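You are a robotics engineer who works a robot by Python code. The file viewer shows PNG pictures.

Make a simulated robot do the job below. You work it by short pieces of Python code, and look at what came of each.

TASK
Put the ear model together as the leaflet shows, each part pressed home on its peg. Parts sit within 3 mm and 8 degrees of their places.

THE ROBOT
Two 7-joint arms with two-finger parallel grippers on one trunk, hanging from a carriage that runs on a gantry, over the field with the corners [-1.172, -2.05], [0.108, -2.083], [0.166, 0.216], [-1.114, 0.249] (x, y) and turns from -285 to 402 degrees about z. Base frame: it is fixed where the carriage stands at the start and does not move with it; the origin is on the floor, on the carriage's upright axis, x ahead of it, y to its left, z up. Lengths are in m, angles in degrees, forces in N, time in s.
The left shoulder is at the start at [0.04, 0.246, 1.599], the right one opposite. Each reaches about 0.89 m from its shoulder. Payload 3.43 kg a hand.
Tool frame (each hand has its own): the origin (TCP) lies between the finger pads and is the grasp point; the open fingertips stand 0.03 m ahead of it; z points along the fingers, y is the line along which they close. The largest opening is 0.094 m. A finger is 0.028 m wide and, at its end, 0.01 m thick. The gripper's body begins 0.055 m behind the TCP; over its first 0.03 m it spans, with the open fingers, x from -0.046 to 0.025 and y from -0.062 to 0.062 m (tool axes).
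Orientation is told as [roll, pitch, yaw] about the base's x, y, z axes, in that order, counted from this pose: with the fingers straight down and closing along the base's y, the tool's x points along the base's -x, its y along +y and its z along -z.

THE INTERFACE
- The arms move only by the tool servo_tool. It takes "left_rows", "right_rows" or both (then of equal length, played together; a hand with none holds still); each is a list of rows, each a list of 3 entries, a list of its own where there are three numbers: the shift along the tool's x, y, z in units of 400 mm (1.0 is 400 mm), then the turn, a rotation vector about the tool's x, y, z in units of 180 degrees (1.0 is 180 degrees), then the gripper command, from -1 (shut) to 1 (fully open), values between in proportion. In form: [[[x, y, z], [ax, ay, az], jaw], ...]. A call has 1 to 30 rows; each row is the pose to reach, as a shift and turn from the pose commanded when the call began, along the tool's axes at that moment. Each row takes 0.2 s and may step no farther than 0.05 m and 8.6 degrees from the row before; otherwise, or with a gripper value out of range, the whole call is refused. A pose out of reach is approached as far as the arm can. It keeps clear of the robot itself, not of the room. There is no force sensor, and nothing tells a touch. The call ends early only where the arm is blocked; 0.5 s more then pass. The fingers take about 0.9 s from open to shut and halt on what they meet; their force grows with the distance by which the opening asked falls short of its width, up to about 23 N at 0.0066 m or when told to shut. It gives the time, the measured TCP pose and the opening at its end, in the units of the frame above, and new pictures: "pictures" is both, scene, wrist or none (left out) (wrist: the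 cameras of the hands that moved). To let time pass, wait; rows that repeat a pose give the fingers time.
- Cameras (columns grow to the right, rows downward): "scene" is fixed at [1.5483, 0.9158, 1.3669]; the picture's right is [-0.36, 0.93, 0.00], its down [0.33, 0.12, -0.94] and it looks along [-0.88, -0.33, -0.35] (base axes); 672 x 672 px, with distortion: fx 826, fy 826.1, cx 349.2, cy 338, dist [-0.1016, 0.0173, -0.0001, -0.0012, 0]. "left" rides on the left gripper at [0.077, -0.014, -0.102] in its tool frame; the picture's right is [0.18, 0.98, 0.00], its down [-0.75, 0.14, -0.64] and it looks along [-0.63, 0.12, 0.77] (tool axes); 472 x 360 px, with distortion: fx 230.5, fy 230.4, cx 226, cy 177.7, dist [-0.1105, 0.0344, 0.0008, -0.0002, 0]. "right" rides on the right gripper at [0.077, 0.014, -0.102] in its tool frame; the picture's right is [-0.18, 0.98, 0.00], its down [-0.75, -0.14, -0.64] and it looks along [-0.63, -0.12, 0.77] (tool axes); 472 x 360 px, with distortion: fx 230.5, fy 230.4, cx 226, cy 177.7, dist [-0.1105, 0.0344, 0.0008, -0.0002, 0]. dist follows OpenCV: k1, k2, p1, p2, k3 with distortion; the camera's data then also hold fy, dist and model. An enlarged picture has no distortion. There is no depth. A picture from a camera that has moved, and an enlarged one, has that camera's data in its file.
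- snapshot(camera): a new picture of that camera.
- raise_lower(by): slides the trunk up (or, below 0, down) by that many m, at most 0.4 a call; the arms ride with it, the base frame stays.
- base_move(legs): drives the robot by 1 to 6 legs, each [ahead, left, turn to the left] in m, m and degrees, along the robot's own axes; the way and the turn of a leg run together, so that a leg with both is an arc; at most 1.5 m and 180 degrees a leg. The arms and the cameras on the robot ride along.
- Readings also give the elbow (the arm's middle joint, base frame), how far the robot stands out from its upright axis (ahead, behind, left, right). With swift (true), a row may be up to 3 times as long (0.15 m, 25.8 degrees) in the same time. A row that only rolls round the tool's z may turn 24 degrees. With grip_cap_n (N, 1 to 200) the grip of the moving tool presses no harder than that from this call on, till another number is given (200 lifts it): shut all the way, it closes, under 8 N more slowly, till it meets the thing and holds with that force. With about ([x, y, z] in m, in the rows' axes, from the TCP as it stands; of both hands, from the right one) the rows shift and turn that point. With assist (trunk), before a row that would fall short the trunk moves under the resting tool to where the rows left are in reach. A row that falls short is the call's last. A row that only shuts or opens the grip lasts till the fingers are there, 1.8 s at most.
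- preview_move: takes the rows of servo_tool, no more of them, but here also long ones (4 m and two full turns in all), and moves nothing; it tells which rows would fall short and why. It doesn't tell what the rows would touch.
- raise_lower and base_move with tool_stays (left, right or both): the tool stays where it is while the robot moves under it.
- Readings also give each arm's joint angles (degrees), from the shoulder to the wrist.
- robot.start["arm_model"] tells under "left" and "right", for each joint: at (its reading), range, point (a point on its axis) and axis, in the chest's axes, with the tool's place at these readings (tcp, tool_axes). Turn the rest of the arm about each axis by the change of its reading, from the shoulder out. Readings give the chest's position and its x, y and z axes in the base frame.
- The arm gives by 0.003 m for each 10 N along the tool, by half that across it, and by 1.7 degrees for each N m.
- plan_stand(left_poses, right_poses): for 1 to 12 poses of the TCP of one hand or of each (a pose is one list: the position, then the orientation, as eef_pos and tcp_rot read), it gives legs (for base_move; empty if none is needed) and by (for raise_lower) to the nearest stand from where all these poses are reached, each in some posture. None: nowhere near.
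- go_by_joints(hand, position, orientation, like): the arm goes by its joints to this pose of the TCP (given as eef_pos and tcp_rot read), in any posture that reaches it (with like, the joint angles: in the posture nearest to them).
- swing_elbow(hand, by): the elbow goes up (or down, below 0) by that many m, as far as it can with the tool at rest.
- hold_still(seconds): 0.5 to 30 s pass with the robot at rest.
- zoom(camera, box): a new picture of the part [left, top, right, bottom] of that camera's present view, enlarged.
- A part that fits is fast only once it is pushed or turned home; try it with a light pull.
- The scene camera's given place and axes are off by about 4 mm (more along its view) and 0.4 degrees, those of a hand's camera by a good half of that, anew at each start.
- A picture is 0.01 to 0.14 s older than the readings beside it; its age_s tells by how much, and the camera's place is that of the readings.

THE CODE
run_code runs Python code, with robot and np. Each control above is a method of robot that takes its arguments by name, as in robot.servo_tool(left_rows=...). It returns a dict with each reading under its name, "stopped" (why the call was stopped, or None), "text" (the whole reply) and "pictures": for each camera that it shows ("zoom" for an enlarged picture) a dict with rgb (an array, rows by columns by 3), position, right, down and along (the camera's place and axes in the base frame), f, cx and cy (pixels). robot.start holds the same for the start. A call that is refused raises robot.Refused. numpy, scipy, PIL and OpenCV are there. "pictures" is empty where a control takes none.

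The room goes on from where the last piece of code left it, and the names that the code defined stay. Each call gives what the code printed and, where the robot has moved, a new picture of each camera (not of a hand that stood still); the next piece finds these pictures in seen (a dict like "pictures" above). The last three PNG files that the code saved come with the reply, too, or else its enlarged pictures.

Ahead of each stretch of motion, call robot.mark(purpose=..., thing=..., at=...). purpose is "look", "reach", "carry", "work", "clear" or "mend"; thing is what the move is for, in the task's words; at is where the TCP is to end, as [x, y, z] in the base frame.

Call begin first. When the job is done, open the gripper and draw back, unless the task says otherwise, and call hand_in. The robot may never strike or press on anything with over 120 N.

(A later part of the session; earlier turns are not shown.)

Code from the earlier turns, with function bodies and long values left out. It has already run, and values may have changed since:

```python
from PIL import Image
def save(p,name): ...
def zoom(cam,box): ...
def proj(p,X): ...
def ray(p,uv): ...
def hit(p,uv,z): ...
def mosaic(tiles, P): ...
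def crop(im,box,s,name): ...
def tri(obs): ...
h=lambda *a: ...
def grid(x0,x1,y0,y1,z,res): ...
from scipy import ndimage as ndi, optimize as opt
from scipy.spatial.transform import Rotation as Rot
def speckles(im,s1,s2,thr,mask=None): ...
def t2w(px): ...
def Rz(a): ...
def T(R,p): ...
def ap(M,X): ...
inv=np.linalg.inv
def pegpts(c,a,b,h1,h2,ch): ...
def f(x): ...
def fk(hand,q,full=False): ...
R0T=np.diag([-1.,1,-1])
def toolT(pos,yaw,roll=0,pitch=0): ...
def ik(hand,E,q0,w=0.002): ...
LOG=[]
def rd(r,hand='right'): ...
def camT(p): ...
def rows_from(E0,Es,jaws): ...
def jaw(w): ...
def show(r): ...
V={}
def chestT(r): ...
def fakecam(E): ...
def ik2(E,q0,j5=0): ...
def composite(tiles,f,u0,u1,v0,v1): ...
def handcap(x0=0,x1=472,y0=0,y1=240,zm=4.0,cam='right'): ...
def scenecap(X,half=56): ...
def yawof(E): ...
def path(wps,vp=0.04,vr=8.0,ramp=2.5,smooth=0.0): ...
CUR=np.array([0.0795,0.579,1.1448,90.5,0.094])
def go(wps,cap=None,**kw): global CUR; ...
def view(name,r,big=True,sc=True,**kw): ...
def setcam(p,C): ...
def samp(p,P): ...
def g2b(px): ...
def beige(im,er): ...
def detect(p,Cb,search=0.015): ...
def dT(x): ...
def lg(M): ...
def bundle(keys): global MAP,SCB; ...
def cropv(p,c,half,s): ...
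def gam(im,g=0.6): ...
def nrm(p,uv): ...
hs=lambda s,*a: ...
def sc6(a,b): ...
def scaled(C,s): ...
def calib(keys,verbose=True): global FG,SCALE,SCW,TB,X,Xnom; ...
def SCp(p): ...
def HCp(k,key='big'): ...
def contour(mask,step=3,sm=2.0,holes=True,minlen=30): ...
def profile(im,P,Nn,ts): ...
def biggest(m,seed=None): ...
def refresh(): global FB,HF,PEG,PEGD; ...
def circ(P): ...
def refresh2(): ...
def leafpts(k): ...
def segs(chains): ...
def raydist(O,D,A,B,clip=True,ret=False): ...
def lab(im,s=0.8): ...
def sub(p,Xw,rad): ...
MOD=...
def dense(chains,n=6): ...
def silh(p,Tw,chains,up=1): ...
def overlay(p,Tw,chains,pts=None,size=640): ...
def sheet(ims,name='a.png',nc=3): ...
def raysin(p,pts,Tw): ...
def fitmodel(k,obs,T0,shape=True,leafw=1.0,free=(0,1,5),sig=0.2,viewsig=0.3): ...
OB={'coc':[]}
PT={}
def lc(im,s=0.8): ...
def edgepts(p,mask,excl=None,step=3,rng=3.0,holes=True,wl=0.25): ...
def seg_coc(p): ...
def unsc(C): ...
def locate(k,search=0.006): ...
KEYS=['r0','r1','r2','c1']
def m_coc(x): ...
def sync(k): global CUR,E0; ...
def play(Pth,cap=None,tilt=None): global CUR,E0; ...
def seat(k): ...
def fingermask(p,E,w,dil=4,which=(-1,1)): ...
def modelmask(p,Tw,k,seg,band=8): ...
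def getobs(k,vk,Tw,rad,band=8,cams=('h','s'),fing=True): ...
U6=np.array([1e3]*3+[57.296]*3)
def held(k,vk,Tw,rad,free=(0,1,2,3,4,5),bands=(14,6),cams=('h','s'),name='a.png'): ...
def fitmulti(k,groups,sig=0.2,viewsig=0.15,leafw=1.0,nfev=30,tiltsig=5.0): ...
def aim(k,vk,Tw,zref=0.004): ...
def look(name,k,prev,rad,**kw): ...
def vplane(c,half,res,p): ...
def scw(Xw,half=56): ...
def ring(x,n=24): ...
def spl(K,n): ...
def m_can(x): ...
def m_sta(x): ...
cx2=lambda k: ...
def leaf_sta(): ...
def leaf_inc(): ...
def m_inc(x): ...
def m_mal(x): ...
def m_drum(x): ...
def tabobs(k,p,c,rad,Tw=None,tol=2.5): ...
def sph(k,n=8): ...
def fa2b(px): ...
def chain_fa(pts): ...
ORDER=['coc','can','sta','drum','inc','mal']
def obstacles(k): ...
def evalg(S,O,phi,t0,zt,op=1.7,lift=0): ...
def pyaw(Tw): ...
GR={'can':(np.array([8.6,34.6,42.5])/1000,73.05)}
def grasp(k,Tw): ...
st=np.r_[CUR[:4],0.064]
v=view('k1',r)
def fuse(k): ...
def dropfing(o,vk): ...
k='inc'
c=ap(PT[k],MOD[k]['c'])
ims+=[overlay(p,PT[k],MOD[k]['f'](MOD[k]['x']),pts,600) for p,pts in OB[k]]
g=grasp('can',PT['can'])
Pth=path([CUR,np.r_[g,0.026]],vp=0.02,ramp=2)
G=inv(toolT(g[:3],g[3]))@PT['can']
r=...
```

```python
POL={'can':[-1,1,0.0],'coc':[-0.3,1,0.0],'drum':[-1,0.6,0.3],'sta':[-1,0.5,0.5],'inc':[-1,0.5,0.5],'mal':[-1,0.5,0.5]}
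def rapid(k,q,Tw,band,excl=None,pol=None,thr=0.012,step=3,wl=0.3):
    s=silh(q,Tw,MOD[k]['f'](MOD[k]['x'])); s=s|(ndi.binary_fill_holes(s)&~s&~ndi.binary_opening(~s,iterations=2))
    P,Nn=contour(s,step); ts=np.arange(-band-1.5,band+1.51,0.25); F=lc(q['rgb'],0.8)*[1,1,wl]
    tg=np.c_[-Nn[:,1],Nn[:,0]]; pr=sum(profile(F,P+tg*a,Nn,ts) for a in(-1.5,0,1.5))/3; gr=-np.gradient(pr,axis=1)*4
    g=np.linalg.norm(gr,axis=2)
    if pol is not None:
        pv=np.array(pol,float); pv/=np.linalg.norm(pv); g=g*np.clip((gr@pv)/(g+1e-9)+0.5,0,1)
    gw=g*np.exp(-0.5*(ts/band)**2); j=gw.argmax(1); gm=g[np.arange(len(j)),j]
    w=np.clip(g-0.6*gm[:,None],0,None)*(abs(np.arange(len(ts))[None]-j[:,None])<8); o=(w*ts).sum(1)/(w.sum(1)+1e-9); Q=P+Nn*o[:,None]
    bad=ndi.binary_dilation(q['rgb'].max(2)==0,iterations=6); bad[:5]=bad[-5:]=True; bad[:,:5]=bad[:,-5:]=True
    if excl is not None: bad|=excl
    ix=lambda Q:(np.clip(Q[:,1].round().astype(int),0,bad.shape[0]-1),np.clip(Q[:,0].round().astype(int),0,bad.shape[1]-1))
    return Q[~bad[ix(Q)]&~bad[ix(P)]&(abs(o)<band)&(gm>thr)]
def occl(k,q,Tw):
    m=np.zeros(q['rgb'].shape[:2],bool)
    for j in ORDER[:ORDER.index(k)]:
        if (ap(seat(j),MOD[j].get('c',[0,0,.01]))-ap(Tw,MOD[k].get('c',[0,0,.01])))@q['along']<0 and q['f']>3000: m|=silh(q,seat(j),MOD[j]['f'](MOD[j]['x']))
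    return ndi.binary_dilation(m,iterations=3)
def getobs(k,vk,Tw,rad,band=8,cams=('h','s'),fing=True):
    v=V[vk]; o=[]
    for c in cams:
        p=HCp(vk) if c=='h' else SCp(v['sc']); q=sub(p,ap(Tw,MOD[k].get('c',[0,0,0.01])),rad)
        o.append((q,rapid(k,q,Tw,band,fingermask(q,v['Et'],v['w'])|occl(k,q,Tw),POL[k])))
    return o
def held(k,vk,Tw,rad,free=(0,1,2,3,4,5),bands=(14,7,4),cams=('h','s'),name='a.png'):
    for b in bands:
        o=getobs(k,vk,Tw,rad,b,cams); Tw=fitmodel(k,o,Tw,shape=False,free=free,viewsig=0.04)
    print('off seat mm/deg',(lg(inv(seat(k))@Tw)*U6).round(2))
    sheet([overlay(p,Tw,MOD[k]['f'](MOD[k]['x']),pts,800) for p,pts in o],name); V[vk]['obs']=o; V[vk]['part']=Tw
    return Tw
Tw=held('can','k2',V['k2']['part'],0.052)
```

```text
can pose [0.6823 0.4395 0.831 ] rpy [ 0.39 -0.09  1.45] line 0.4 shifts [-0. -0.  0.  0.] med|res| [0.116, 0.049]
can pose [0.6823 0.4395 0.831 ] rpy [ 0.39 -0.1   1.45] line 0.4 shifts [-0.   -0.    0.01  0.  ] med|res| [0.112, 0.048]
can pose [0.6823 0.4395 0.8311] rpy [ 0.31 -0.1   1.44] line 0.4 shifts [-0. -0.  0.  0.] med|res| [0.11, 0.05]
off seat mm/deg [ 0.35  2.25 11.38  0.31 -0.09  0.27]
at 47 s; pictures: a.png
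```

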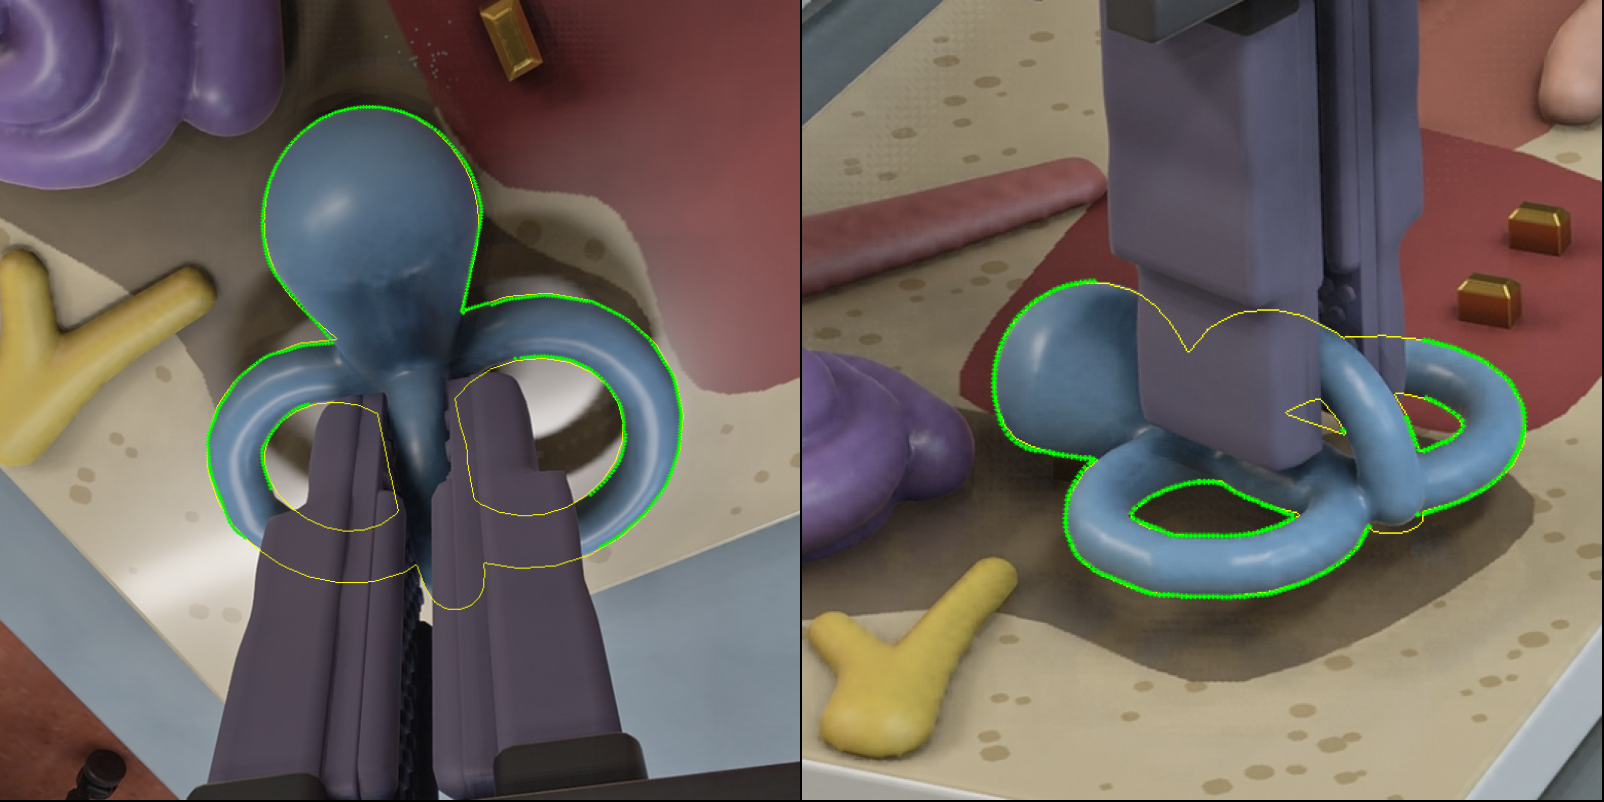

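```python
def cmdT(k): c=V[k]['cmd']; return toolT(c[:3],c[3])
def werr(A,E): return np.r_[(E[:3,3]-A[:3,3])*1000,np.degrees(Rot.from_matrix(E[:3,:3]@A[:3,:3].T).as_rotvec())].round(2)
A=toolT(V['r2']['Et'][:3,3],yawof(V['r2']['Et'])); Wd=np.eye(4)
print('r2',werr(A,V['r2']['Et']))
for k,s in (('c1',1),('c2',1),('c3',0),('c4',0),('c5',0),('c6',0),('c7',1),('c8',0),('c9',1),('k1',1),('k2',0)):
    A=Wd@cmdT(k); print(k,werr(A,V[k]['Et']),'cmd tilt',Rot.from_matrix(A[:3,:3]@R0T).as_euler('xyz',degrees=True).round(2),V[k]['r']['right_joint angles'])
    if s: Wd=A@inv(V[k]['Et'])
```

```text
r2 [0.   0.   0.   0.3  0.01 0.  ]
c1 [ 0.56 -1.14  0.51 -0.02  0.12 -0.35] cmd tilt [   0.    0. -124.] [61.7, 44.0, -123.1, 63.5, -33.9, 2.0, -28.2]
c2 [ 0.09 -0.76 -0.92 -0.22  0.   -0.18] cmd tilt [-0.12 -0.02 91.56] [26.9, 71.8, -96.5, 77.7, -21.0, -4.9, 93.1]
c3 [-1.11 -0.8   3.56  0.1   0.23 -0.25] cmd tilt [-0.01 -0.22 90.65] [25.9, 70.9, -96.3, 76.6, -19.6, -4.4, 93.9]
c4 [-0.79 -0.24  0.4   0.13  0.09 -0.33] cmd tilt [-0.01 -0.22 90.75] [25.6, 70.4, -96.2, 75.7, -19.5, -4.1, 93.8]
c5 [-0.39 -0.18  3.13  0.22  0.42 -0.29] cmd tilt [-0.01 -0.22 90.75] [25.2, 69.7, -96.2, 74.7, -19.0, -3.5, 93.7]
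c6 [-0.45 -0.46 -0.8   0.27  0.07 -0.29] cmd tilt [-0.01 -0.22 90.75] [25.3, 70.4, -95.9, 75.7, -19.3, -4.2, 93.6]
c7 [-1.26 -1.4  -0.14 -0.2  -0.11 -0.3 ] cmd tilt [-0.01 -0.22 90.75] [25.5, 70.6, -95.8, 76.2, -20.1, -4.7, 93.8]
c8 [-1.16 -0.43  5.53 -0.14  0.4  -0.02] cmd tilt [ 0.1  -0.2  90.73] [25.1, 69.5, -95.6, 74.3, -19.8, -3.3, 93.2]
c9 [-1.24 -0.52 -0.79 -0.13  0.15  0.06] cmd tilt [ 0.1  -0.2  90.73] [25.3, 70.2, -95.4, 75.2, -20.2, -3.8, 93.1]
k1 [ 0.8  -1.16  0.79  0.07  0.12 -0.13] cmd tilt [ -0.15   0.13 173.57] [44.5, 15.3, -101.4, 79.3, -55.6, -38.2, 63.5]
k2 [ 0.88 -0.74 -0.83 -0.11 -0.15 -0.35] cmd tilt [-0.13  0.03 74.37] [30.8, 66.9, -88.3, 73.2, -32.7, -5.9, 109.3]
at 47 s; pictures: none, as the robot has not moved
```

```python
sync('k2'); A_=aim('can','k2',Tw)+[0.0003,0.0001,0,0]
robot.mark(purpose='carry',thing='semicircular canals',at=A_[:3].tolist())
r=play(np.array([np.r_[A_[:2],A_[2]+dz/1000,A_[3],0] for dz in (9.5,8.2)]))
Tw=look('k3','can','k2',0.052)
```

```text
{'stopped': None, 'time': 47.6, 'right_eef_pos': [0.6888, 0.4722, 0.8691], 'right_tcp_rot': [0.0, -0.3, 74.1], 'right_gripper_width': 0.0079, 'right_joint angles': [30.1, 67.0, -88.3, 73.3, -31.6, -5.8, 109.2], 'right_elbow': [0.696, 0.3193, 1.3782], 'chest position': [0.1524, 0.1943, 1.5178]}
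["right joints allow a turn about the tool's z of: [70.0, -300.0]"]
k3 speckles (48, 0.051)
tool vs cmd mm [-1.14  0.28  0.76] rpy [ 0.01 -0.32 74.04]
can pose [0.6814 0.4379 0.8283] rpy [0.87 0.08 1.55] line 0.4 shifts [ 0.  0. -0.  0.] med|res| [0.11, 0.057]
can pose [0.6814 0.4379 0.8283] rpy [0.88 0.1  1.52] line 0.4 shifts [ 0.  0. -0.  0.] med|res| [0.112, 0.057]
can pose [0.6814 0.4379 0.8283] rpy [0.8  0.11 1.49] line 0.4 shifts [ 0.  0. -0.  0.] med|res| [0.112, 0.059]
off seat mm/deg [-0.51  0.6   8.65  0.8   0.11  0.31]
at 48 s; pictures: scene, a.png
```

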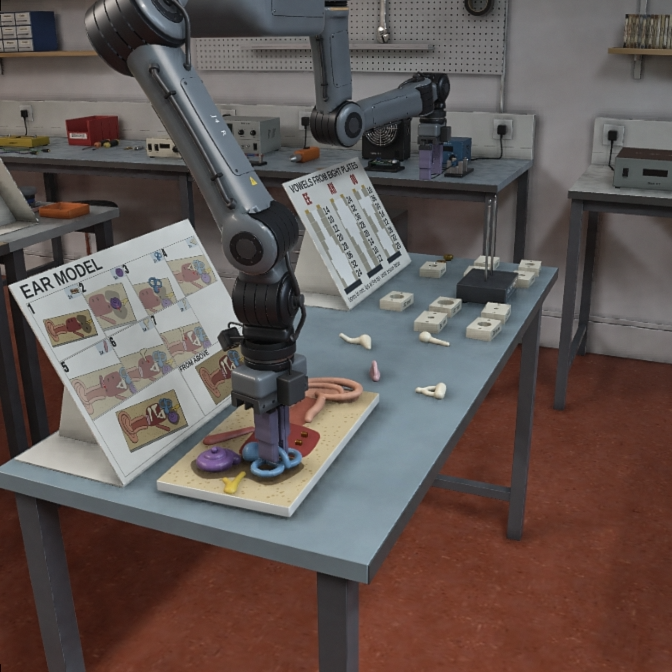

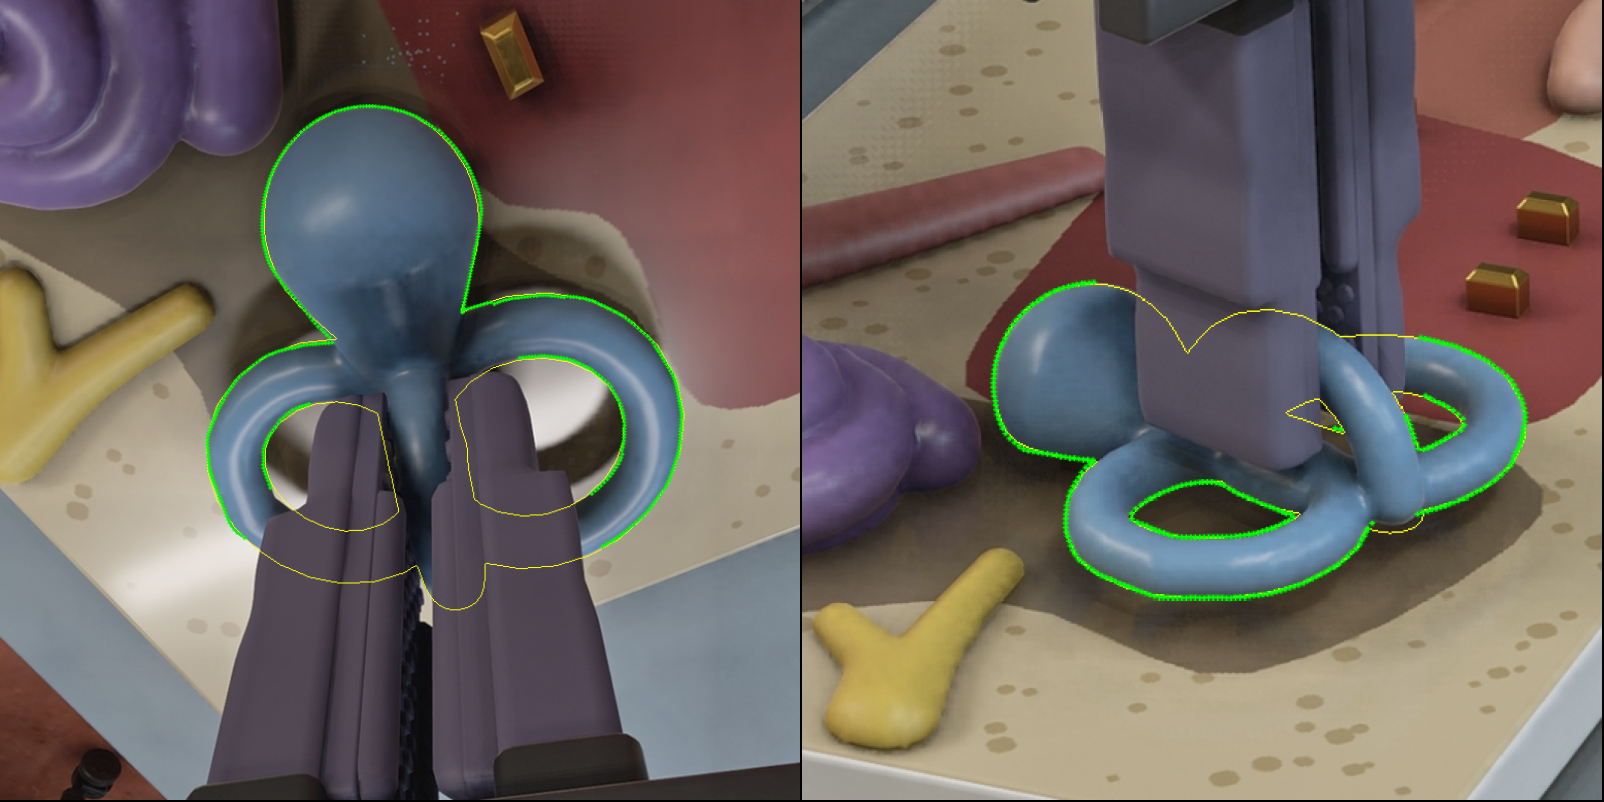

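```python
def nudge(k,Tw,tgt=(0.15,0.05),zref=0.003):
    """commanded pose (present chain) that brings the held part to its seat"""
    d=ap(seat(k),[tgt[0]/1000,tgt[1]/1000,zref])-ap(Tw,[0,0,zref]); return CUR[:4]+np.r_[d,0]
B_=nudge('can',Tw)
robot.mark(purpose='carry',thing='semicircular canals',at=B_[:3].tolist())
r=play(np.array([np.r_[B_[:2],B_[2]+dz/1000,B_[3],0] for dz in (7.5,5.5,3.5,1.5)]))
Tw=look('k4','can','k3',0.052)
```

```text
{'stopped': None, 'time': 48.9, 'right_eef_pos': [0.6905, 0.4704, 0.8615], 'right_tcp_rot': [-0.1, -0.3, 74.1], 'right_gripper_width': 0.0079, 'right_joint angles': [29.7, 66.0, -88.4, 71.6, -31.0, -5.3, 108.8], 'right_elbow': [0.6939, 0.3224, 1.3738], 'chest position': [0.1524, 0.1942, 1.5178]}
["right joints allow a turn about the tool's z of: [70.0, -300.0]"]
k4 speckles (48, 0.055)
tool vs cmd mm [-1.24  0.24  0.9 ] rpy [ 0.01 -0.3  74.06]
can pose [0.6819 0.4373 0.8214] rpy [0.74 0.12 1.5 ] line 0.4 shifts [-0. -0.  0.  0.] med|res| [0.092, 0.064]
can pose [0.6819 0.4373 0.8214] rpy [0.73 0.12 1.51] line 0.4 shifts [-0. -0.  0.  0.] med|res| [0.089, 0.064]
can pose [0.6819 0.4373 0.8214] rpy [0.66 0.13 1.48] line 0.4 shifts [-0. -0.  0.  0.] med|res| [0.089, 0.057]
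off seat mm/deg [-0.12 -0.14  1.9   0.66  0.13  0.27]
at 49 s; pictures: scene, right, a.png
```

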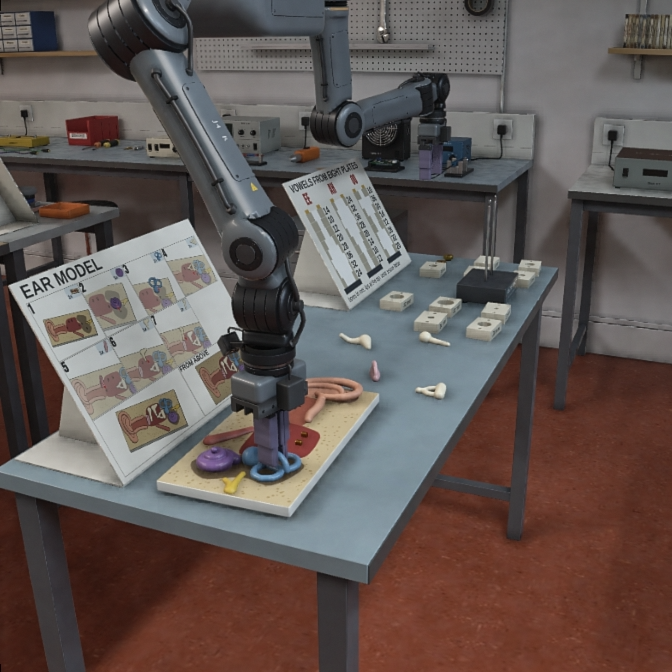

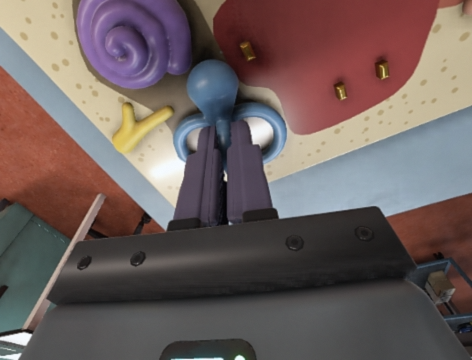

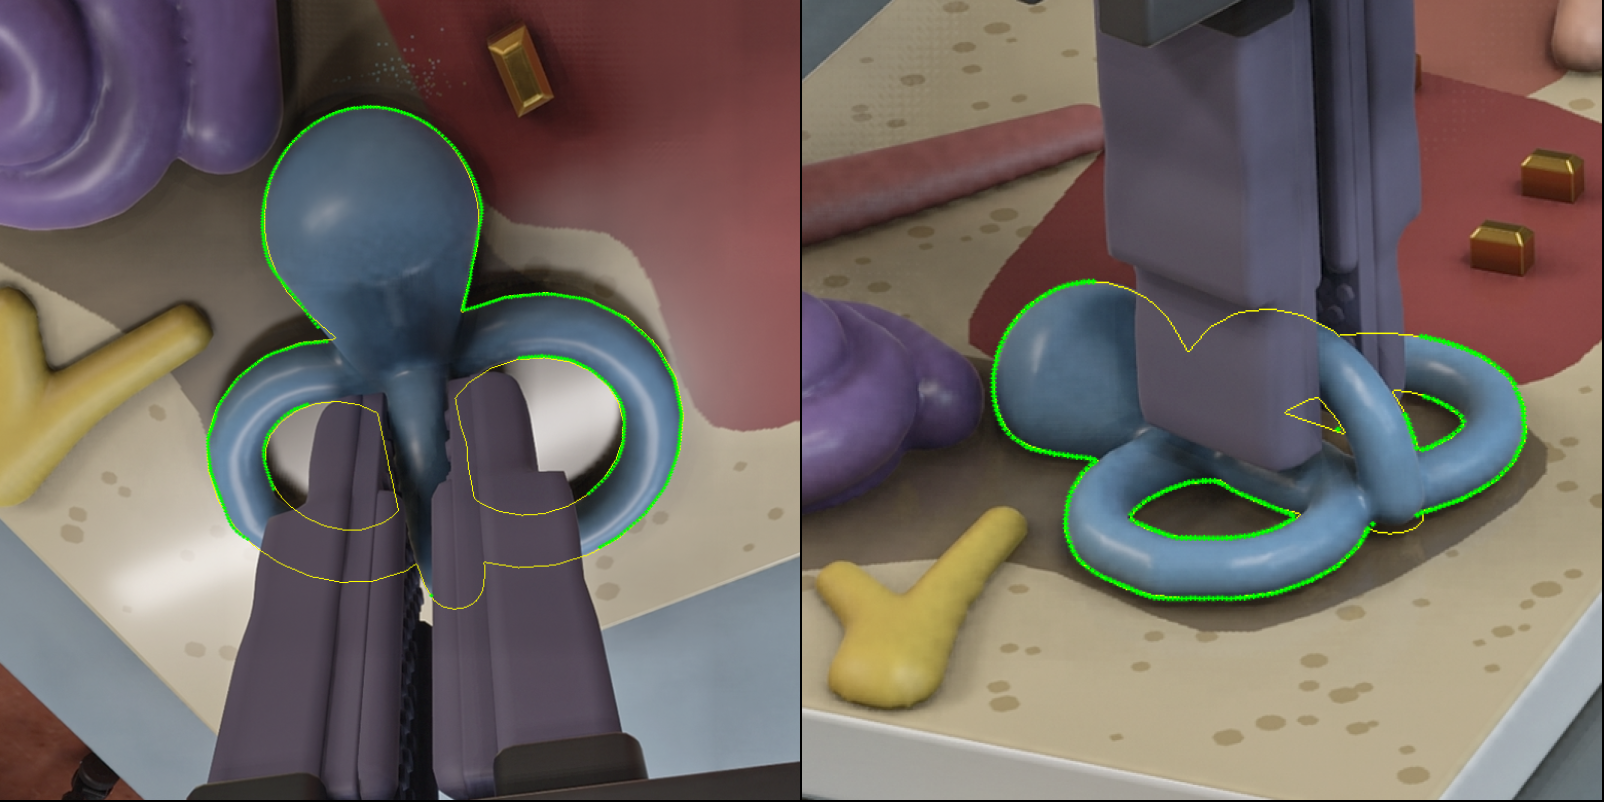

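```python
robot.mark(purpose='work',thing='semicircular canals',at=B_[:3].tolist())
r=play(np.array([np.r_[B_[:2],B_[2]+dz/1000,B_[3],0] for dz in (-1,-3.5,-6,-7)]))
Tw=look('k5','can','k4',0.052)
z0=V['k5']['Et'][2,3]-0.0008; print('force',(z0-CUR[2])/0.0003,'tool over board',ap(inv(TB),V['k5']['Et'][:3,3])*1000)
```

```text
{'stopped': None, 'time': 49.8, 'right_eef_pos': [0.6889, 0.4714, 0.862], 'right_tcp_rot': [0.3, 0.2, 74.1], 'right_gripper_width': 0.0079, 'right_joint angles': [29.7, 65.4, -88.2, 70.7, -31.5, -4.7, 108.6], 'right_elbow': [0.6899, 0.3251, 1.3724], 'chest position': [0.1528, 0.1942, 1.5182]}
["right joints allow a turn about the tool's z of: [70.0, -300.0]"]
k5 speckles (48, 0.058)
tool vs cmd mm [-1.12  0.77  8.  ] rpy [ 0.18  0.11 74.06]
can pose [0.6819 0.4375 0.8205] rpy [0.23 0.22 1.45] line 0.4 shifts [0. 0. 0. 0.] med|res| [0.096, 0.063]
can pose [0.6819 0.4375 0.8205] rpy [0.23 0.22 1.44] line 0.4 shifts [0. 0. 0. 0.] med|res| [0.094, 0.066]
can pose [0.6819 0.4375 0.8205] rpy [0.15 0.22 1.42] line 0.4 shifts [0. 0. 0. 0.] med|res| [0.094, 0.064]
off seat mm/deg [-0.07  0.09  0.84  0.15  0.22  0.22]
force 24.00221589289653 tool over board [100.3028  37.7919  41.323 ]
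at 50 s; pictures: scene, a.png
```

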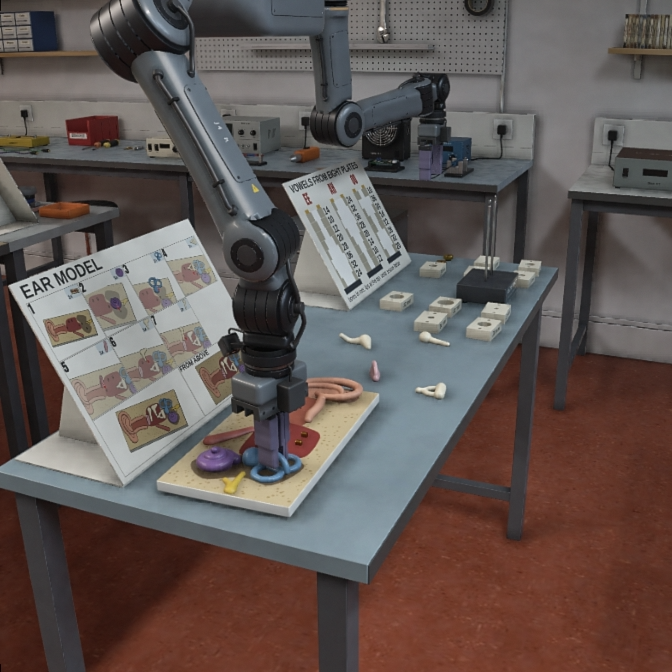

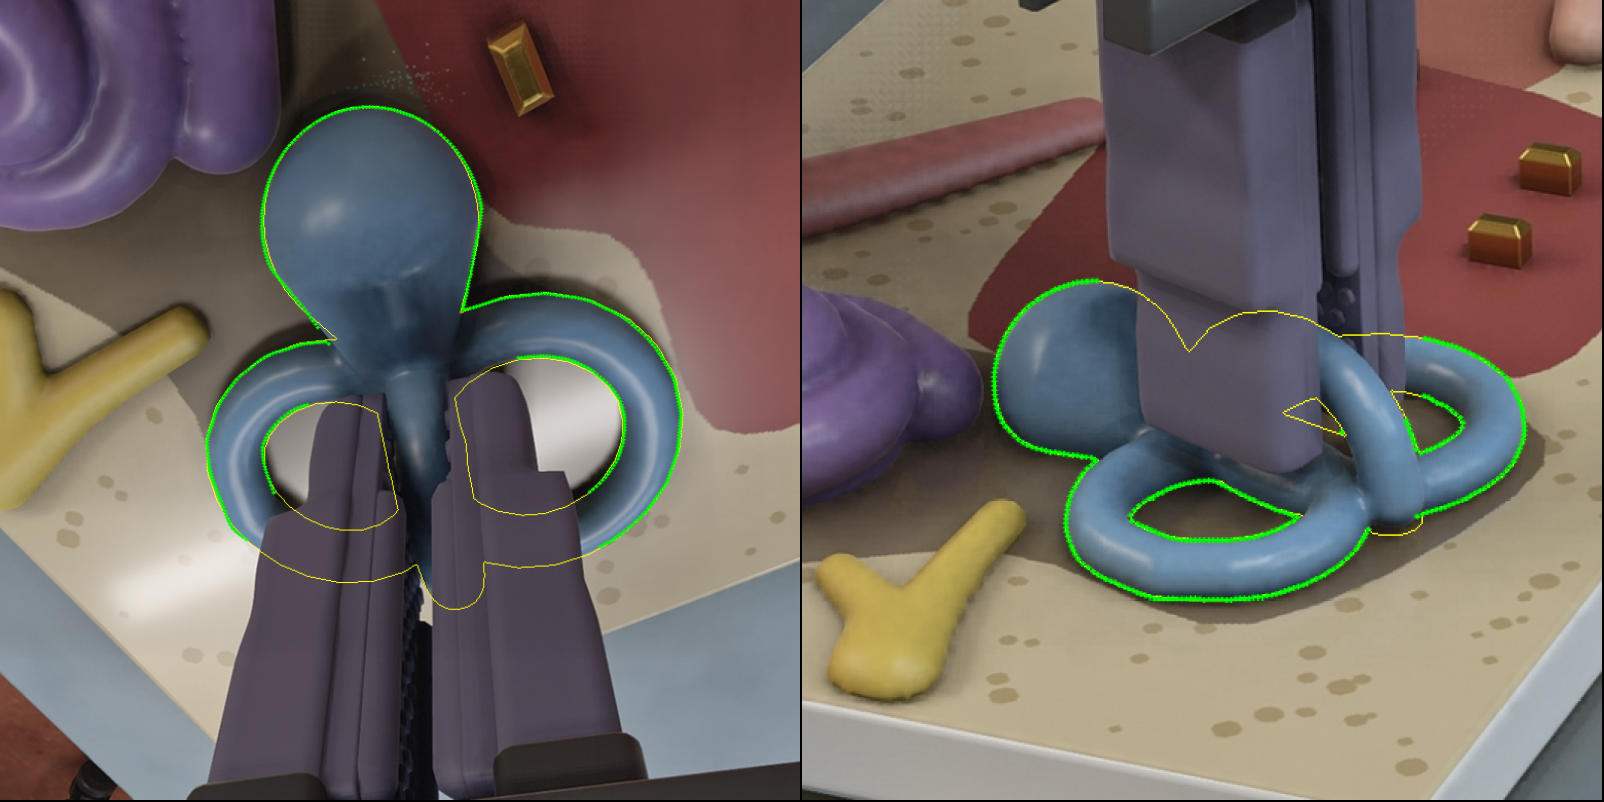

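```python
robot.mark(purpose='work',thing='semicircular canals',at=(B_[:3]+[0,0,0.003]).tolist())
r=play(np.array([np.r_[B_[:2],B_[2]+dz/1000,B_[3],0] for dz in (-4,-1.5,-0.4,-0.2,0,1.2,2.5,3.5)]),cap=1)
def look2(name,k,Tw0,rad,**kw):
    v=view(name,LOG[-1],**kw); locate(name); KEYS.append(name); calib(KEYS[:5]+KEYS[5:][-6:],False); refresh2()
    print('tool vs cmd mm',((v['Et'][:3,3]-CUR[:3])*1000).round(2),'tool over board',ap(inv(TB),v['Et'][:3,3])*1000)
    return held(k,name,Tw0,rad)
Tw=look2('k6','can',V['k5']['part'],0.052)
```

```text
{'stopped': None, 'time': 51.7, 'right_eef_pos': [0.6906, 0.4696, 0.8643], 'right_tcp_rot': [0.3, 0.3, 74.1], 'right_gripper_width': 0.0085, 'right_joint angles': [29.7, 66.1, -88.0, 71.6, -31.8, -4.9, 108.7], 'right_elbow': [0.6943, 0.3229, 1.3741], 'chest position': [0.1524, 0.1941, 1.5179]}
["right joints allow a turn about the tool's z of: [70.0, -300.0]"]
k6 speckles (49, 0.073)
tool vs cmd mm [-1.22 -0.52  0.36] tool over board [100.0926  36.6016  44.2041]
can pose [0.682  0.4372 0.8217] rpy [0.28 0.29 1.46] line 0.4 shifts [0. 0. 0. 0.] med|res| [0.097, 0.059]
can pose [0.682  0.4373 0.8217] rpy [0.28 0.28 1.47] line 0.4 shifts [0. 0. 0. 0.] med|res| [0.096, 0.058]
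can pose [0.682  0.4373 0.8217] rpy [0.21 0.28 1.45] line 0.4 shifts [0. 0. 0. 0.] med|res| [0.092, 0.056]
off seat mm/deg [-0.08 -0.1   2.09  0.21  0.28  0.25]
at 52 s; pictures: scene, right, a.png
```

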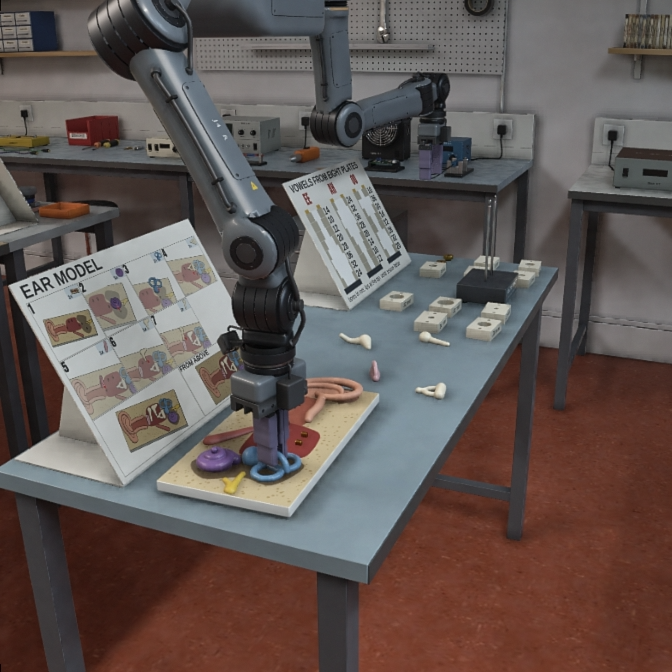

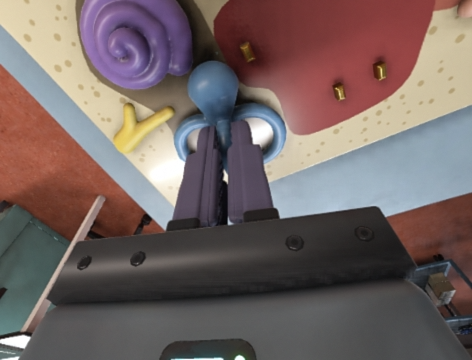

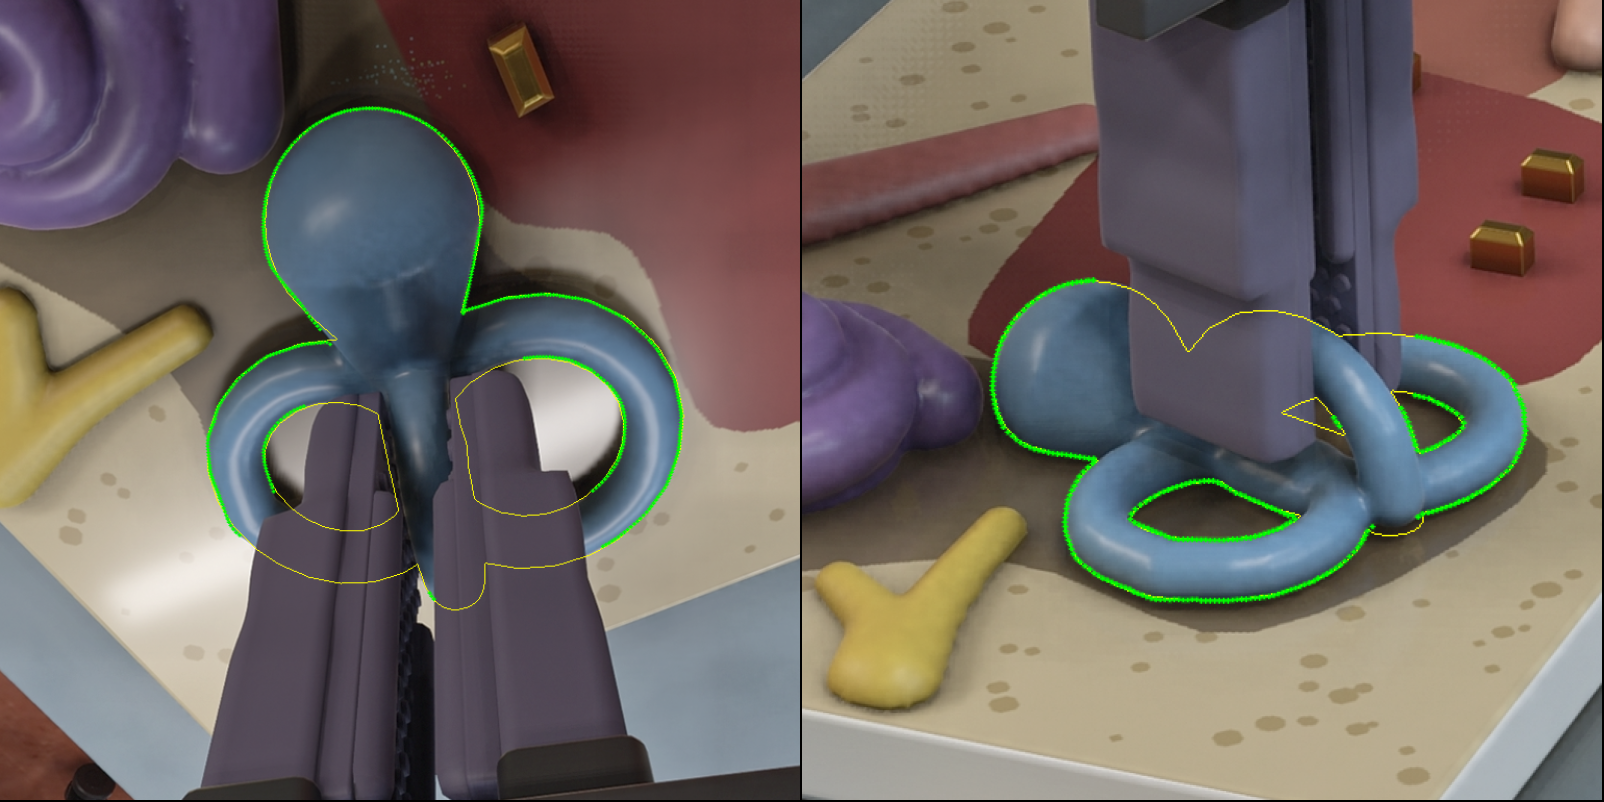

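```python
Znow=scw(ap(seat('coc'),[0,0,0.01]))
ref=SCp(Znow); q=sub(ref,ap(seat('coc'),[0,0,0.01]),0.04)
Tn=seat('coc')
for b in (6,3): 
    pts=rapid('coc',q,Tn,b,None,POL['coc']); Tn=fitmodel('coc',[(q,pts)],Tn,shape=False,free=(0,1,5),viewsig=0.01)
print('now',(lg(inv(seat('coc'))@Tn)*U6).round(2))
def shift(pa,pb,c,half):
    Pq=vplane(c,half,0.0001,pa); a=lc(samp(pa,Pq),1.5); b=lc(samp(pb,Pq),1.5)
    a=a[...,:2]; b=b[...,:2]; gy,gx=np.gradient((a+b)/2,axis=(0,1)); A=np.c_[gx.ravel(),gy.ravel(),np.tile(np.eye(2),(a.shape[0]*a.shape[1],1))]
    return (-np.linalg.lstsq(A,(b-a).ravel(),rcond=None)[0][:2]*0.1).round(3)
tail=ap(seat('coc'),[-0.015,0.0225,0.004]); spk=ap(TB,[0.165,-0.01,0])
for vk in ('c5','c7','c8','c9'):
    p=SCp(V[vk]['sc']); print(vk,'tail shift vs now (right,down mm)',shift(ref,p,tail,0.0065),'nerve',shift(ref,p,ap(TB,[0.150,-0.008,0.002]),0.006))
sheet([overlay(q,Tn,m_coc(MOD['coc']['x']),pts,800)])
```

```text
coc pose [0.7082 0.3959 0.8196] rpy [0.   0.   1.58] line 0.4 shifts [0. 0.] med|res| [0.172]
coc pose [0.7083 0.3959 0.8196] rpy [0.   0.   1.73] line 0.4 shifts [0. 0.] med|res| [0.137]
now [ 0.25 -0.06  0.    0.    0.    0.53]
c5 tail shift vs now (right,down mm) [ 0.217 -0.001] nerve [0.039 0.083]
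c7 tail shift vs now (right,down mm) [0.206 0.095] nerve [0.022 0.077]
c8 tail shift vs now (right,down mm) [ 0.194 -0.037] nerve [0.027 0.082]
c9 tail shift vs now (right,down mm) [ 0.179 -0.063] nerve [0.01  0.071]
at 52 s; pictures: a.png
```

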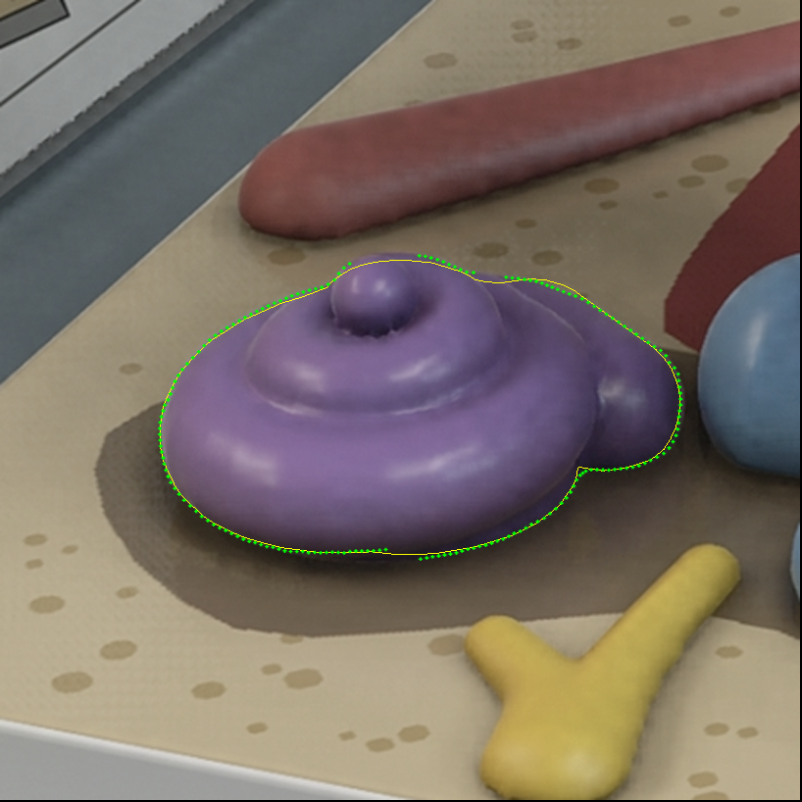

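```python
robot.mark(purpose='work',thing='semicircular canals',at=(B_[:3]+[0,0,0.006]).tolist())
r=play(np.array([np.r_[B_[0],B_[1]+0.0003,B_[2]+dz/1000,B_[3],0] for dz in (3.5,3.5,3.6,4.4,5.2,6.0)]),cap=4)
Tw=look2('k7','can',V['k6']['part']@T(np.eye(3),[0,0,0.001]),0.052)
```

```text
{'stopped': None, 'time': 53.3, 'right_eef_pos': [0.6894, 0.4705, 0.8659], 'right_tcp_rot': [0.1, 0.3, 74.2], 'right_gripper_width': 0.0085, 'right_joint angles': [29.9, 66.3, -87.8, 71.8, -32.2, -4.9, 108.7], 'right_elbow': [0.6937, 0.3225, 1.3729], 'chest position': [0.1523, 0.194, 1.5178]}
["right joints allow a turn about the tool's z of: [70.0, -300.0]"]
k7 speckles (48, 0.048)
tool vs cmd mm [-0.96 -0.28 -0.1 ] tool over board [100.3607  37.1374  46.26  ]
can pose [0.6823 0.4377 0.8237] rpy [0.2  0.34 1.48] line 0.4 shifts [-0. -0.  0.  0.] med|res| [0.086, 0.058]
can pose [0.6823 0.4377 0.8237] rpy [0.2  0.34 1.47] line 0.4 shifts [-0. -0.  0.  0.] med|res| [0.087, 0.059]
can pose [0.6823 0.4377 0.8237] rpy [0.13 0.35 1.45] line 0.4 shifts [-0. -0.  0.  0.] med|res| [0.085, 0.058]
off seat mm/deg [0.2  0.34 4.13 0.13 0.35 0.25]
at 53 s; pictures: scene, a.png
```

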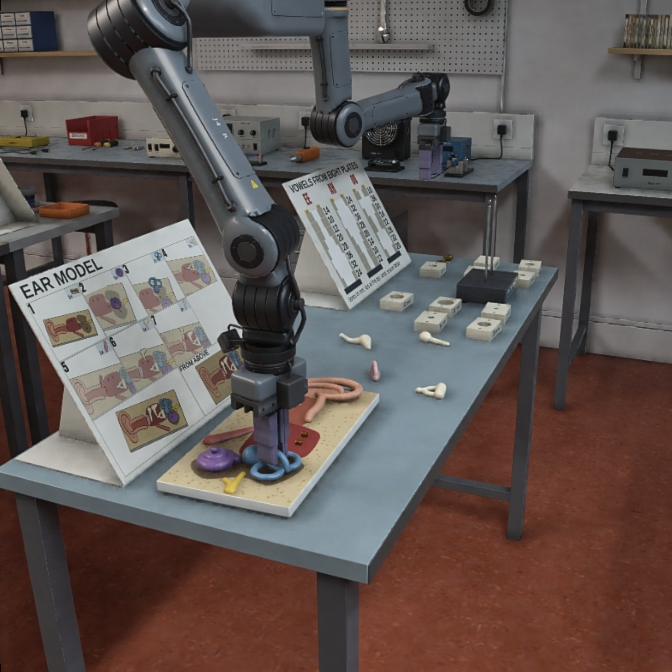

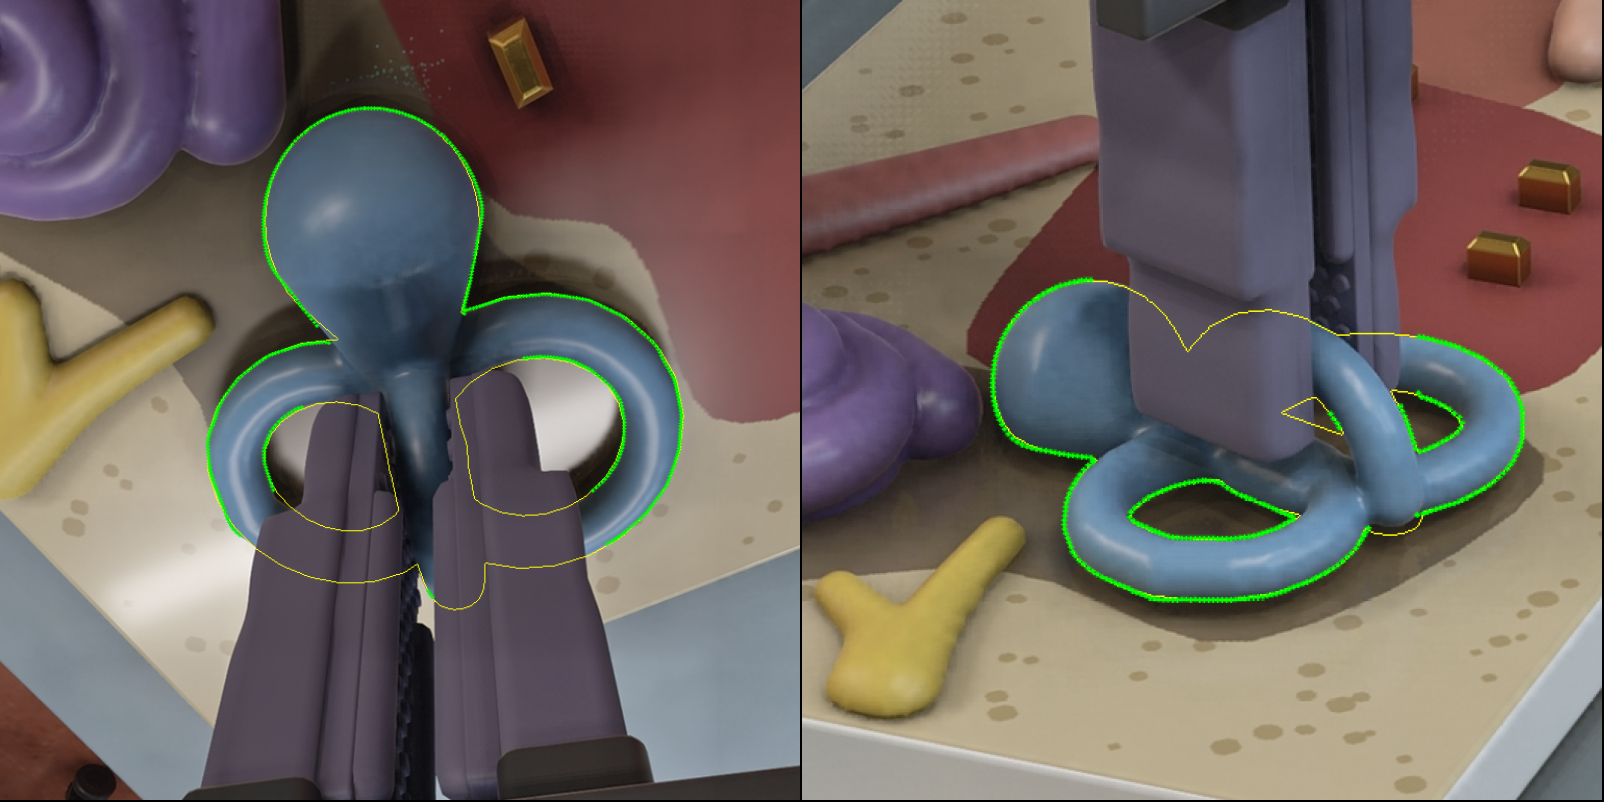

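```python
robot.mark(purpose='clear',thing='semicircular canals',at=CUR[:3].tolist())
r=play(np.array([np.r_[CUR[:4],0.018]]),cap=200)
Tw=look2('k8','can',V['k5']['part'],0.052)
```

```text
{'stopped': None, 'time': 54.1, 'right_eef_pos': [0.6896, 0.4708, 0.8662], 'right_tcp_rot': [0.0, -0.2, 74.1], 'right_gripper_width': 0.0175, 'right_joint angles': [29.7, 66.6, -87.8, 72.5, -31.7, -5.5, 108.8], 'right_elbow': [0.6962, 0.3188, 1.3783], 'chest position': [0.1524, 0.1942, 1.5178]}
["right joints allow a turn about the tool's z of: [70.0, -300.0]"]
k8 speckles (49, 0.08)
tool vs cmd mm [-1.09  0.1   0.86] tool over board [100.2365  37.4282  47.0934]
can pose [0.6821 0.4374 0.8203] rpy [0.25 0.27 1.58] line 0.4 shifts [-0. -0.  0.  0.] med|res| [0.108, 0.059]
can pose [0.6821 0.4374 0.8203] rpy [0.26 0.27 1.57] line 0.4 shifts [0.   0.   0.   0.01] med|res| [0.11, 0.059]
can pose [0.6821 0.4374 0.8203] rpy [0.19 0.26 1.54] line 0.4 shifts [0.   0.   0.   0.01] med|res| [0.109, 0.058]
off seat mm/deg [ 0.02 -0.05  0.6   0.19  0.26  0.33]
at 54 s; pictures: scene, right, a.png
```

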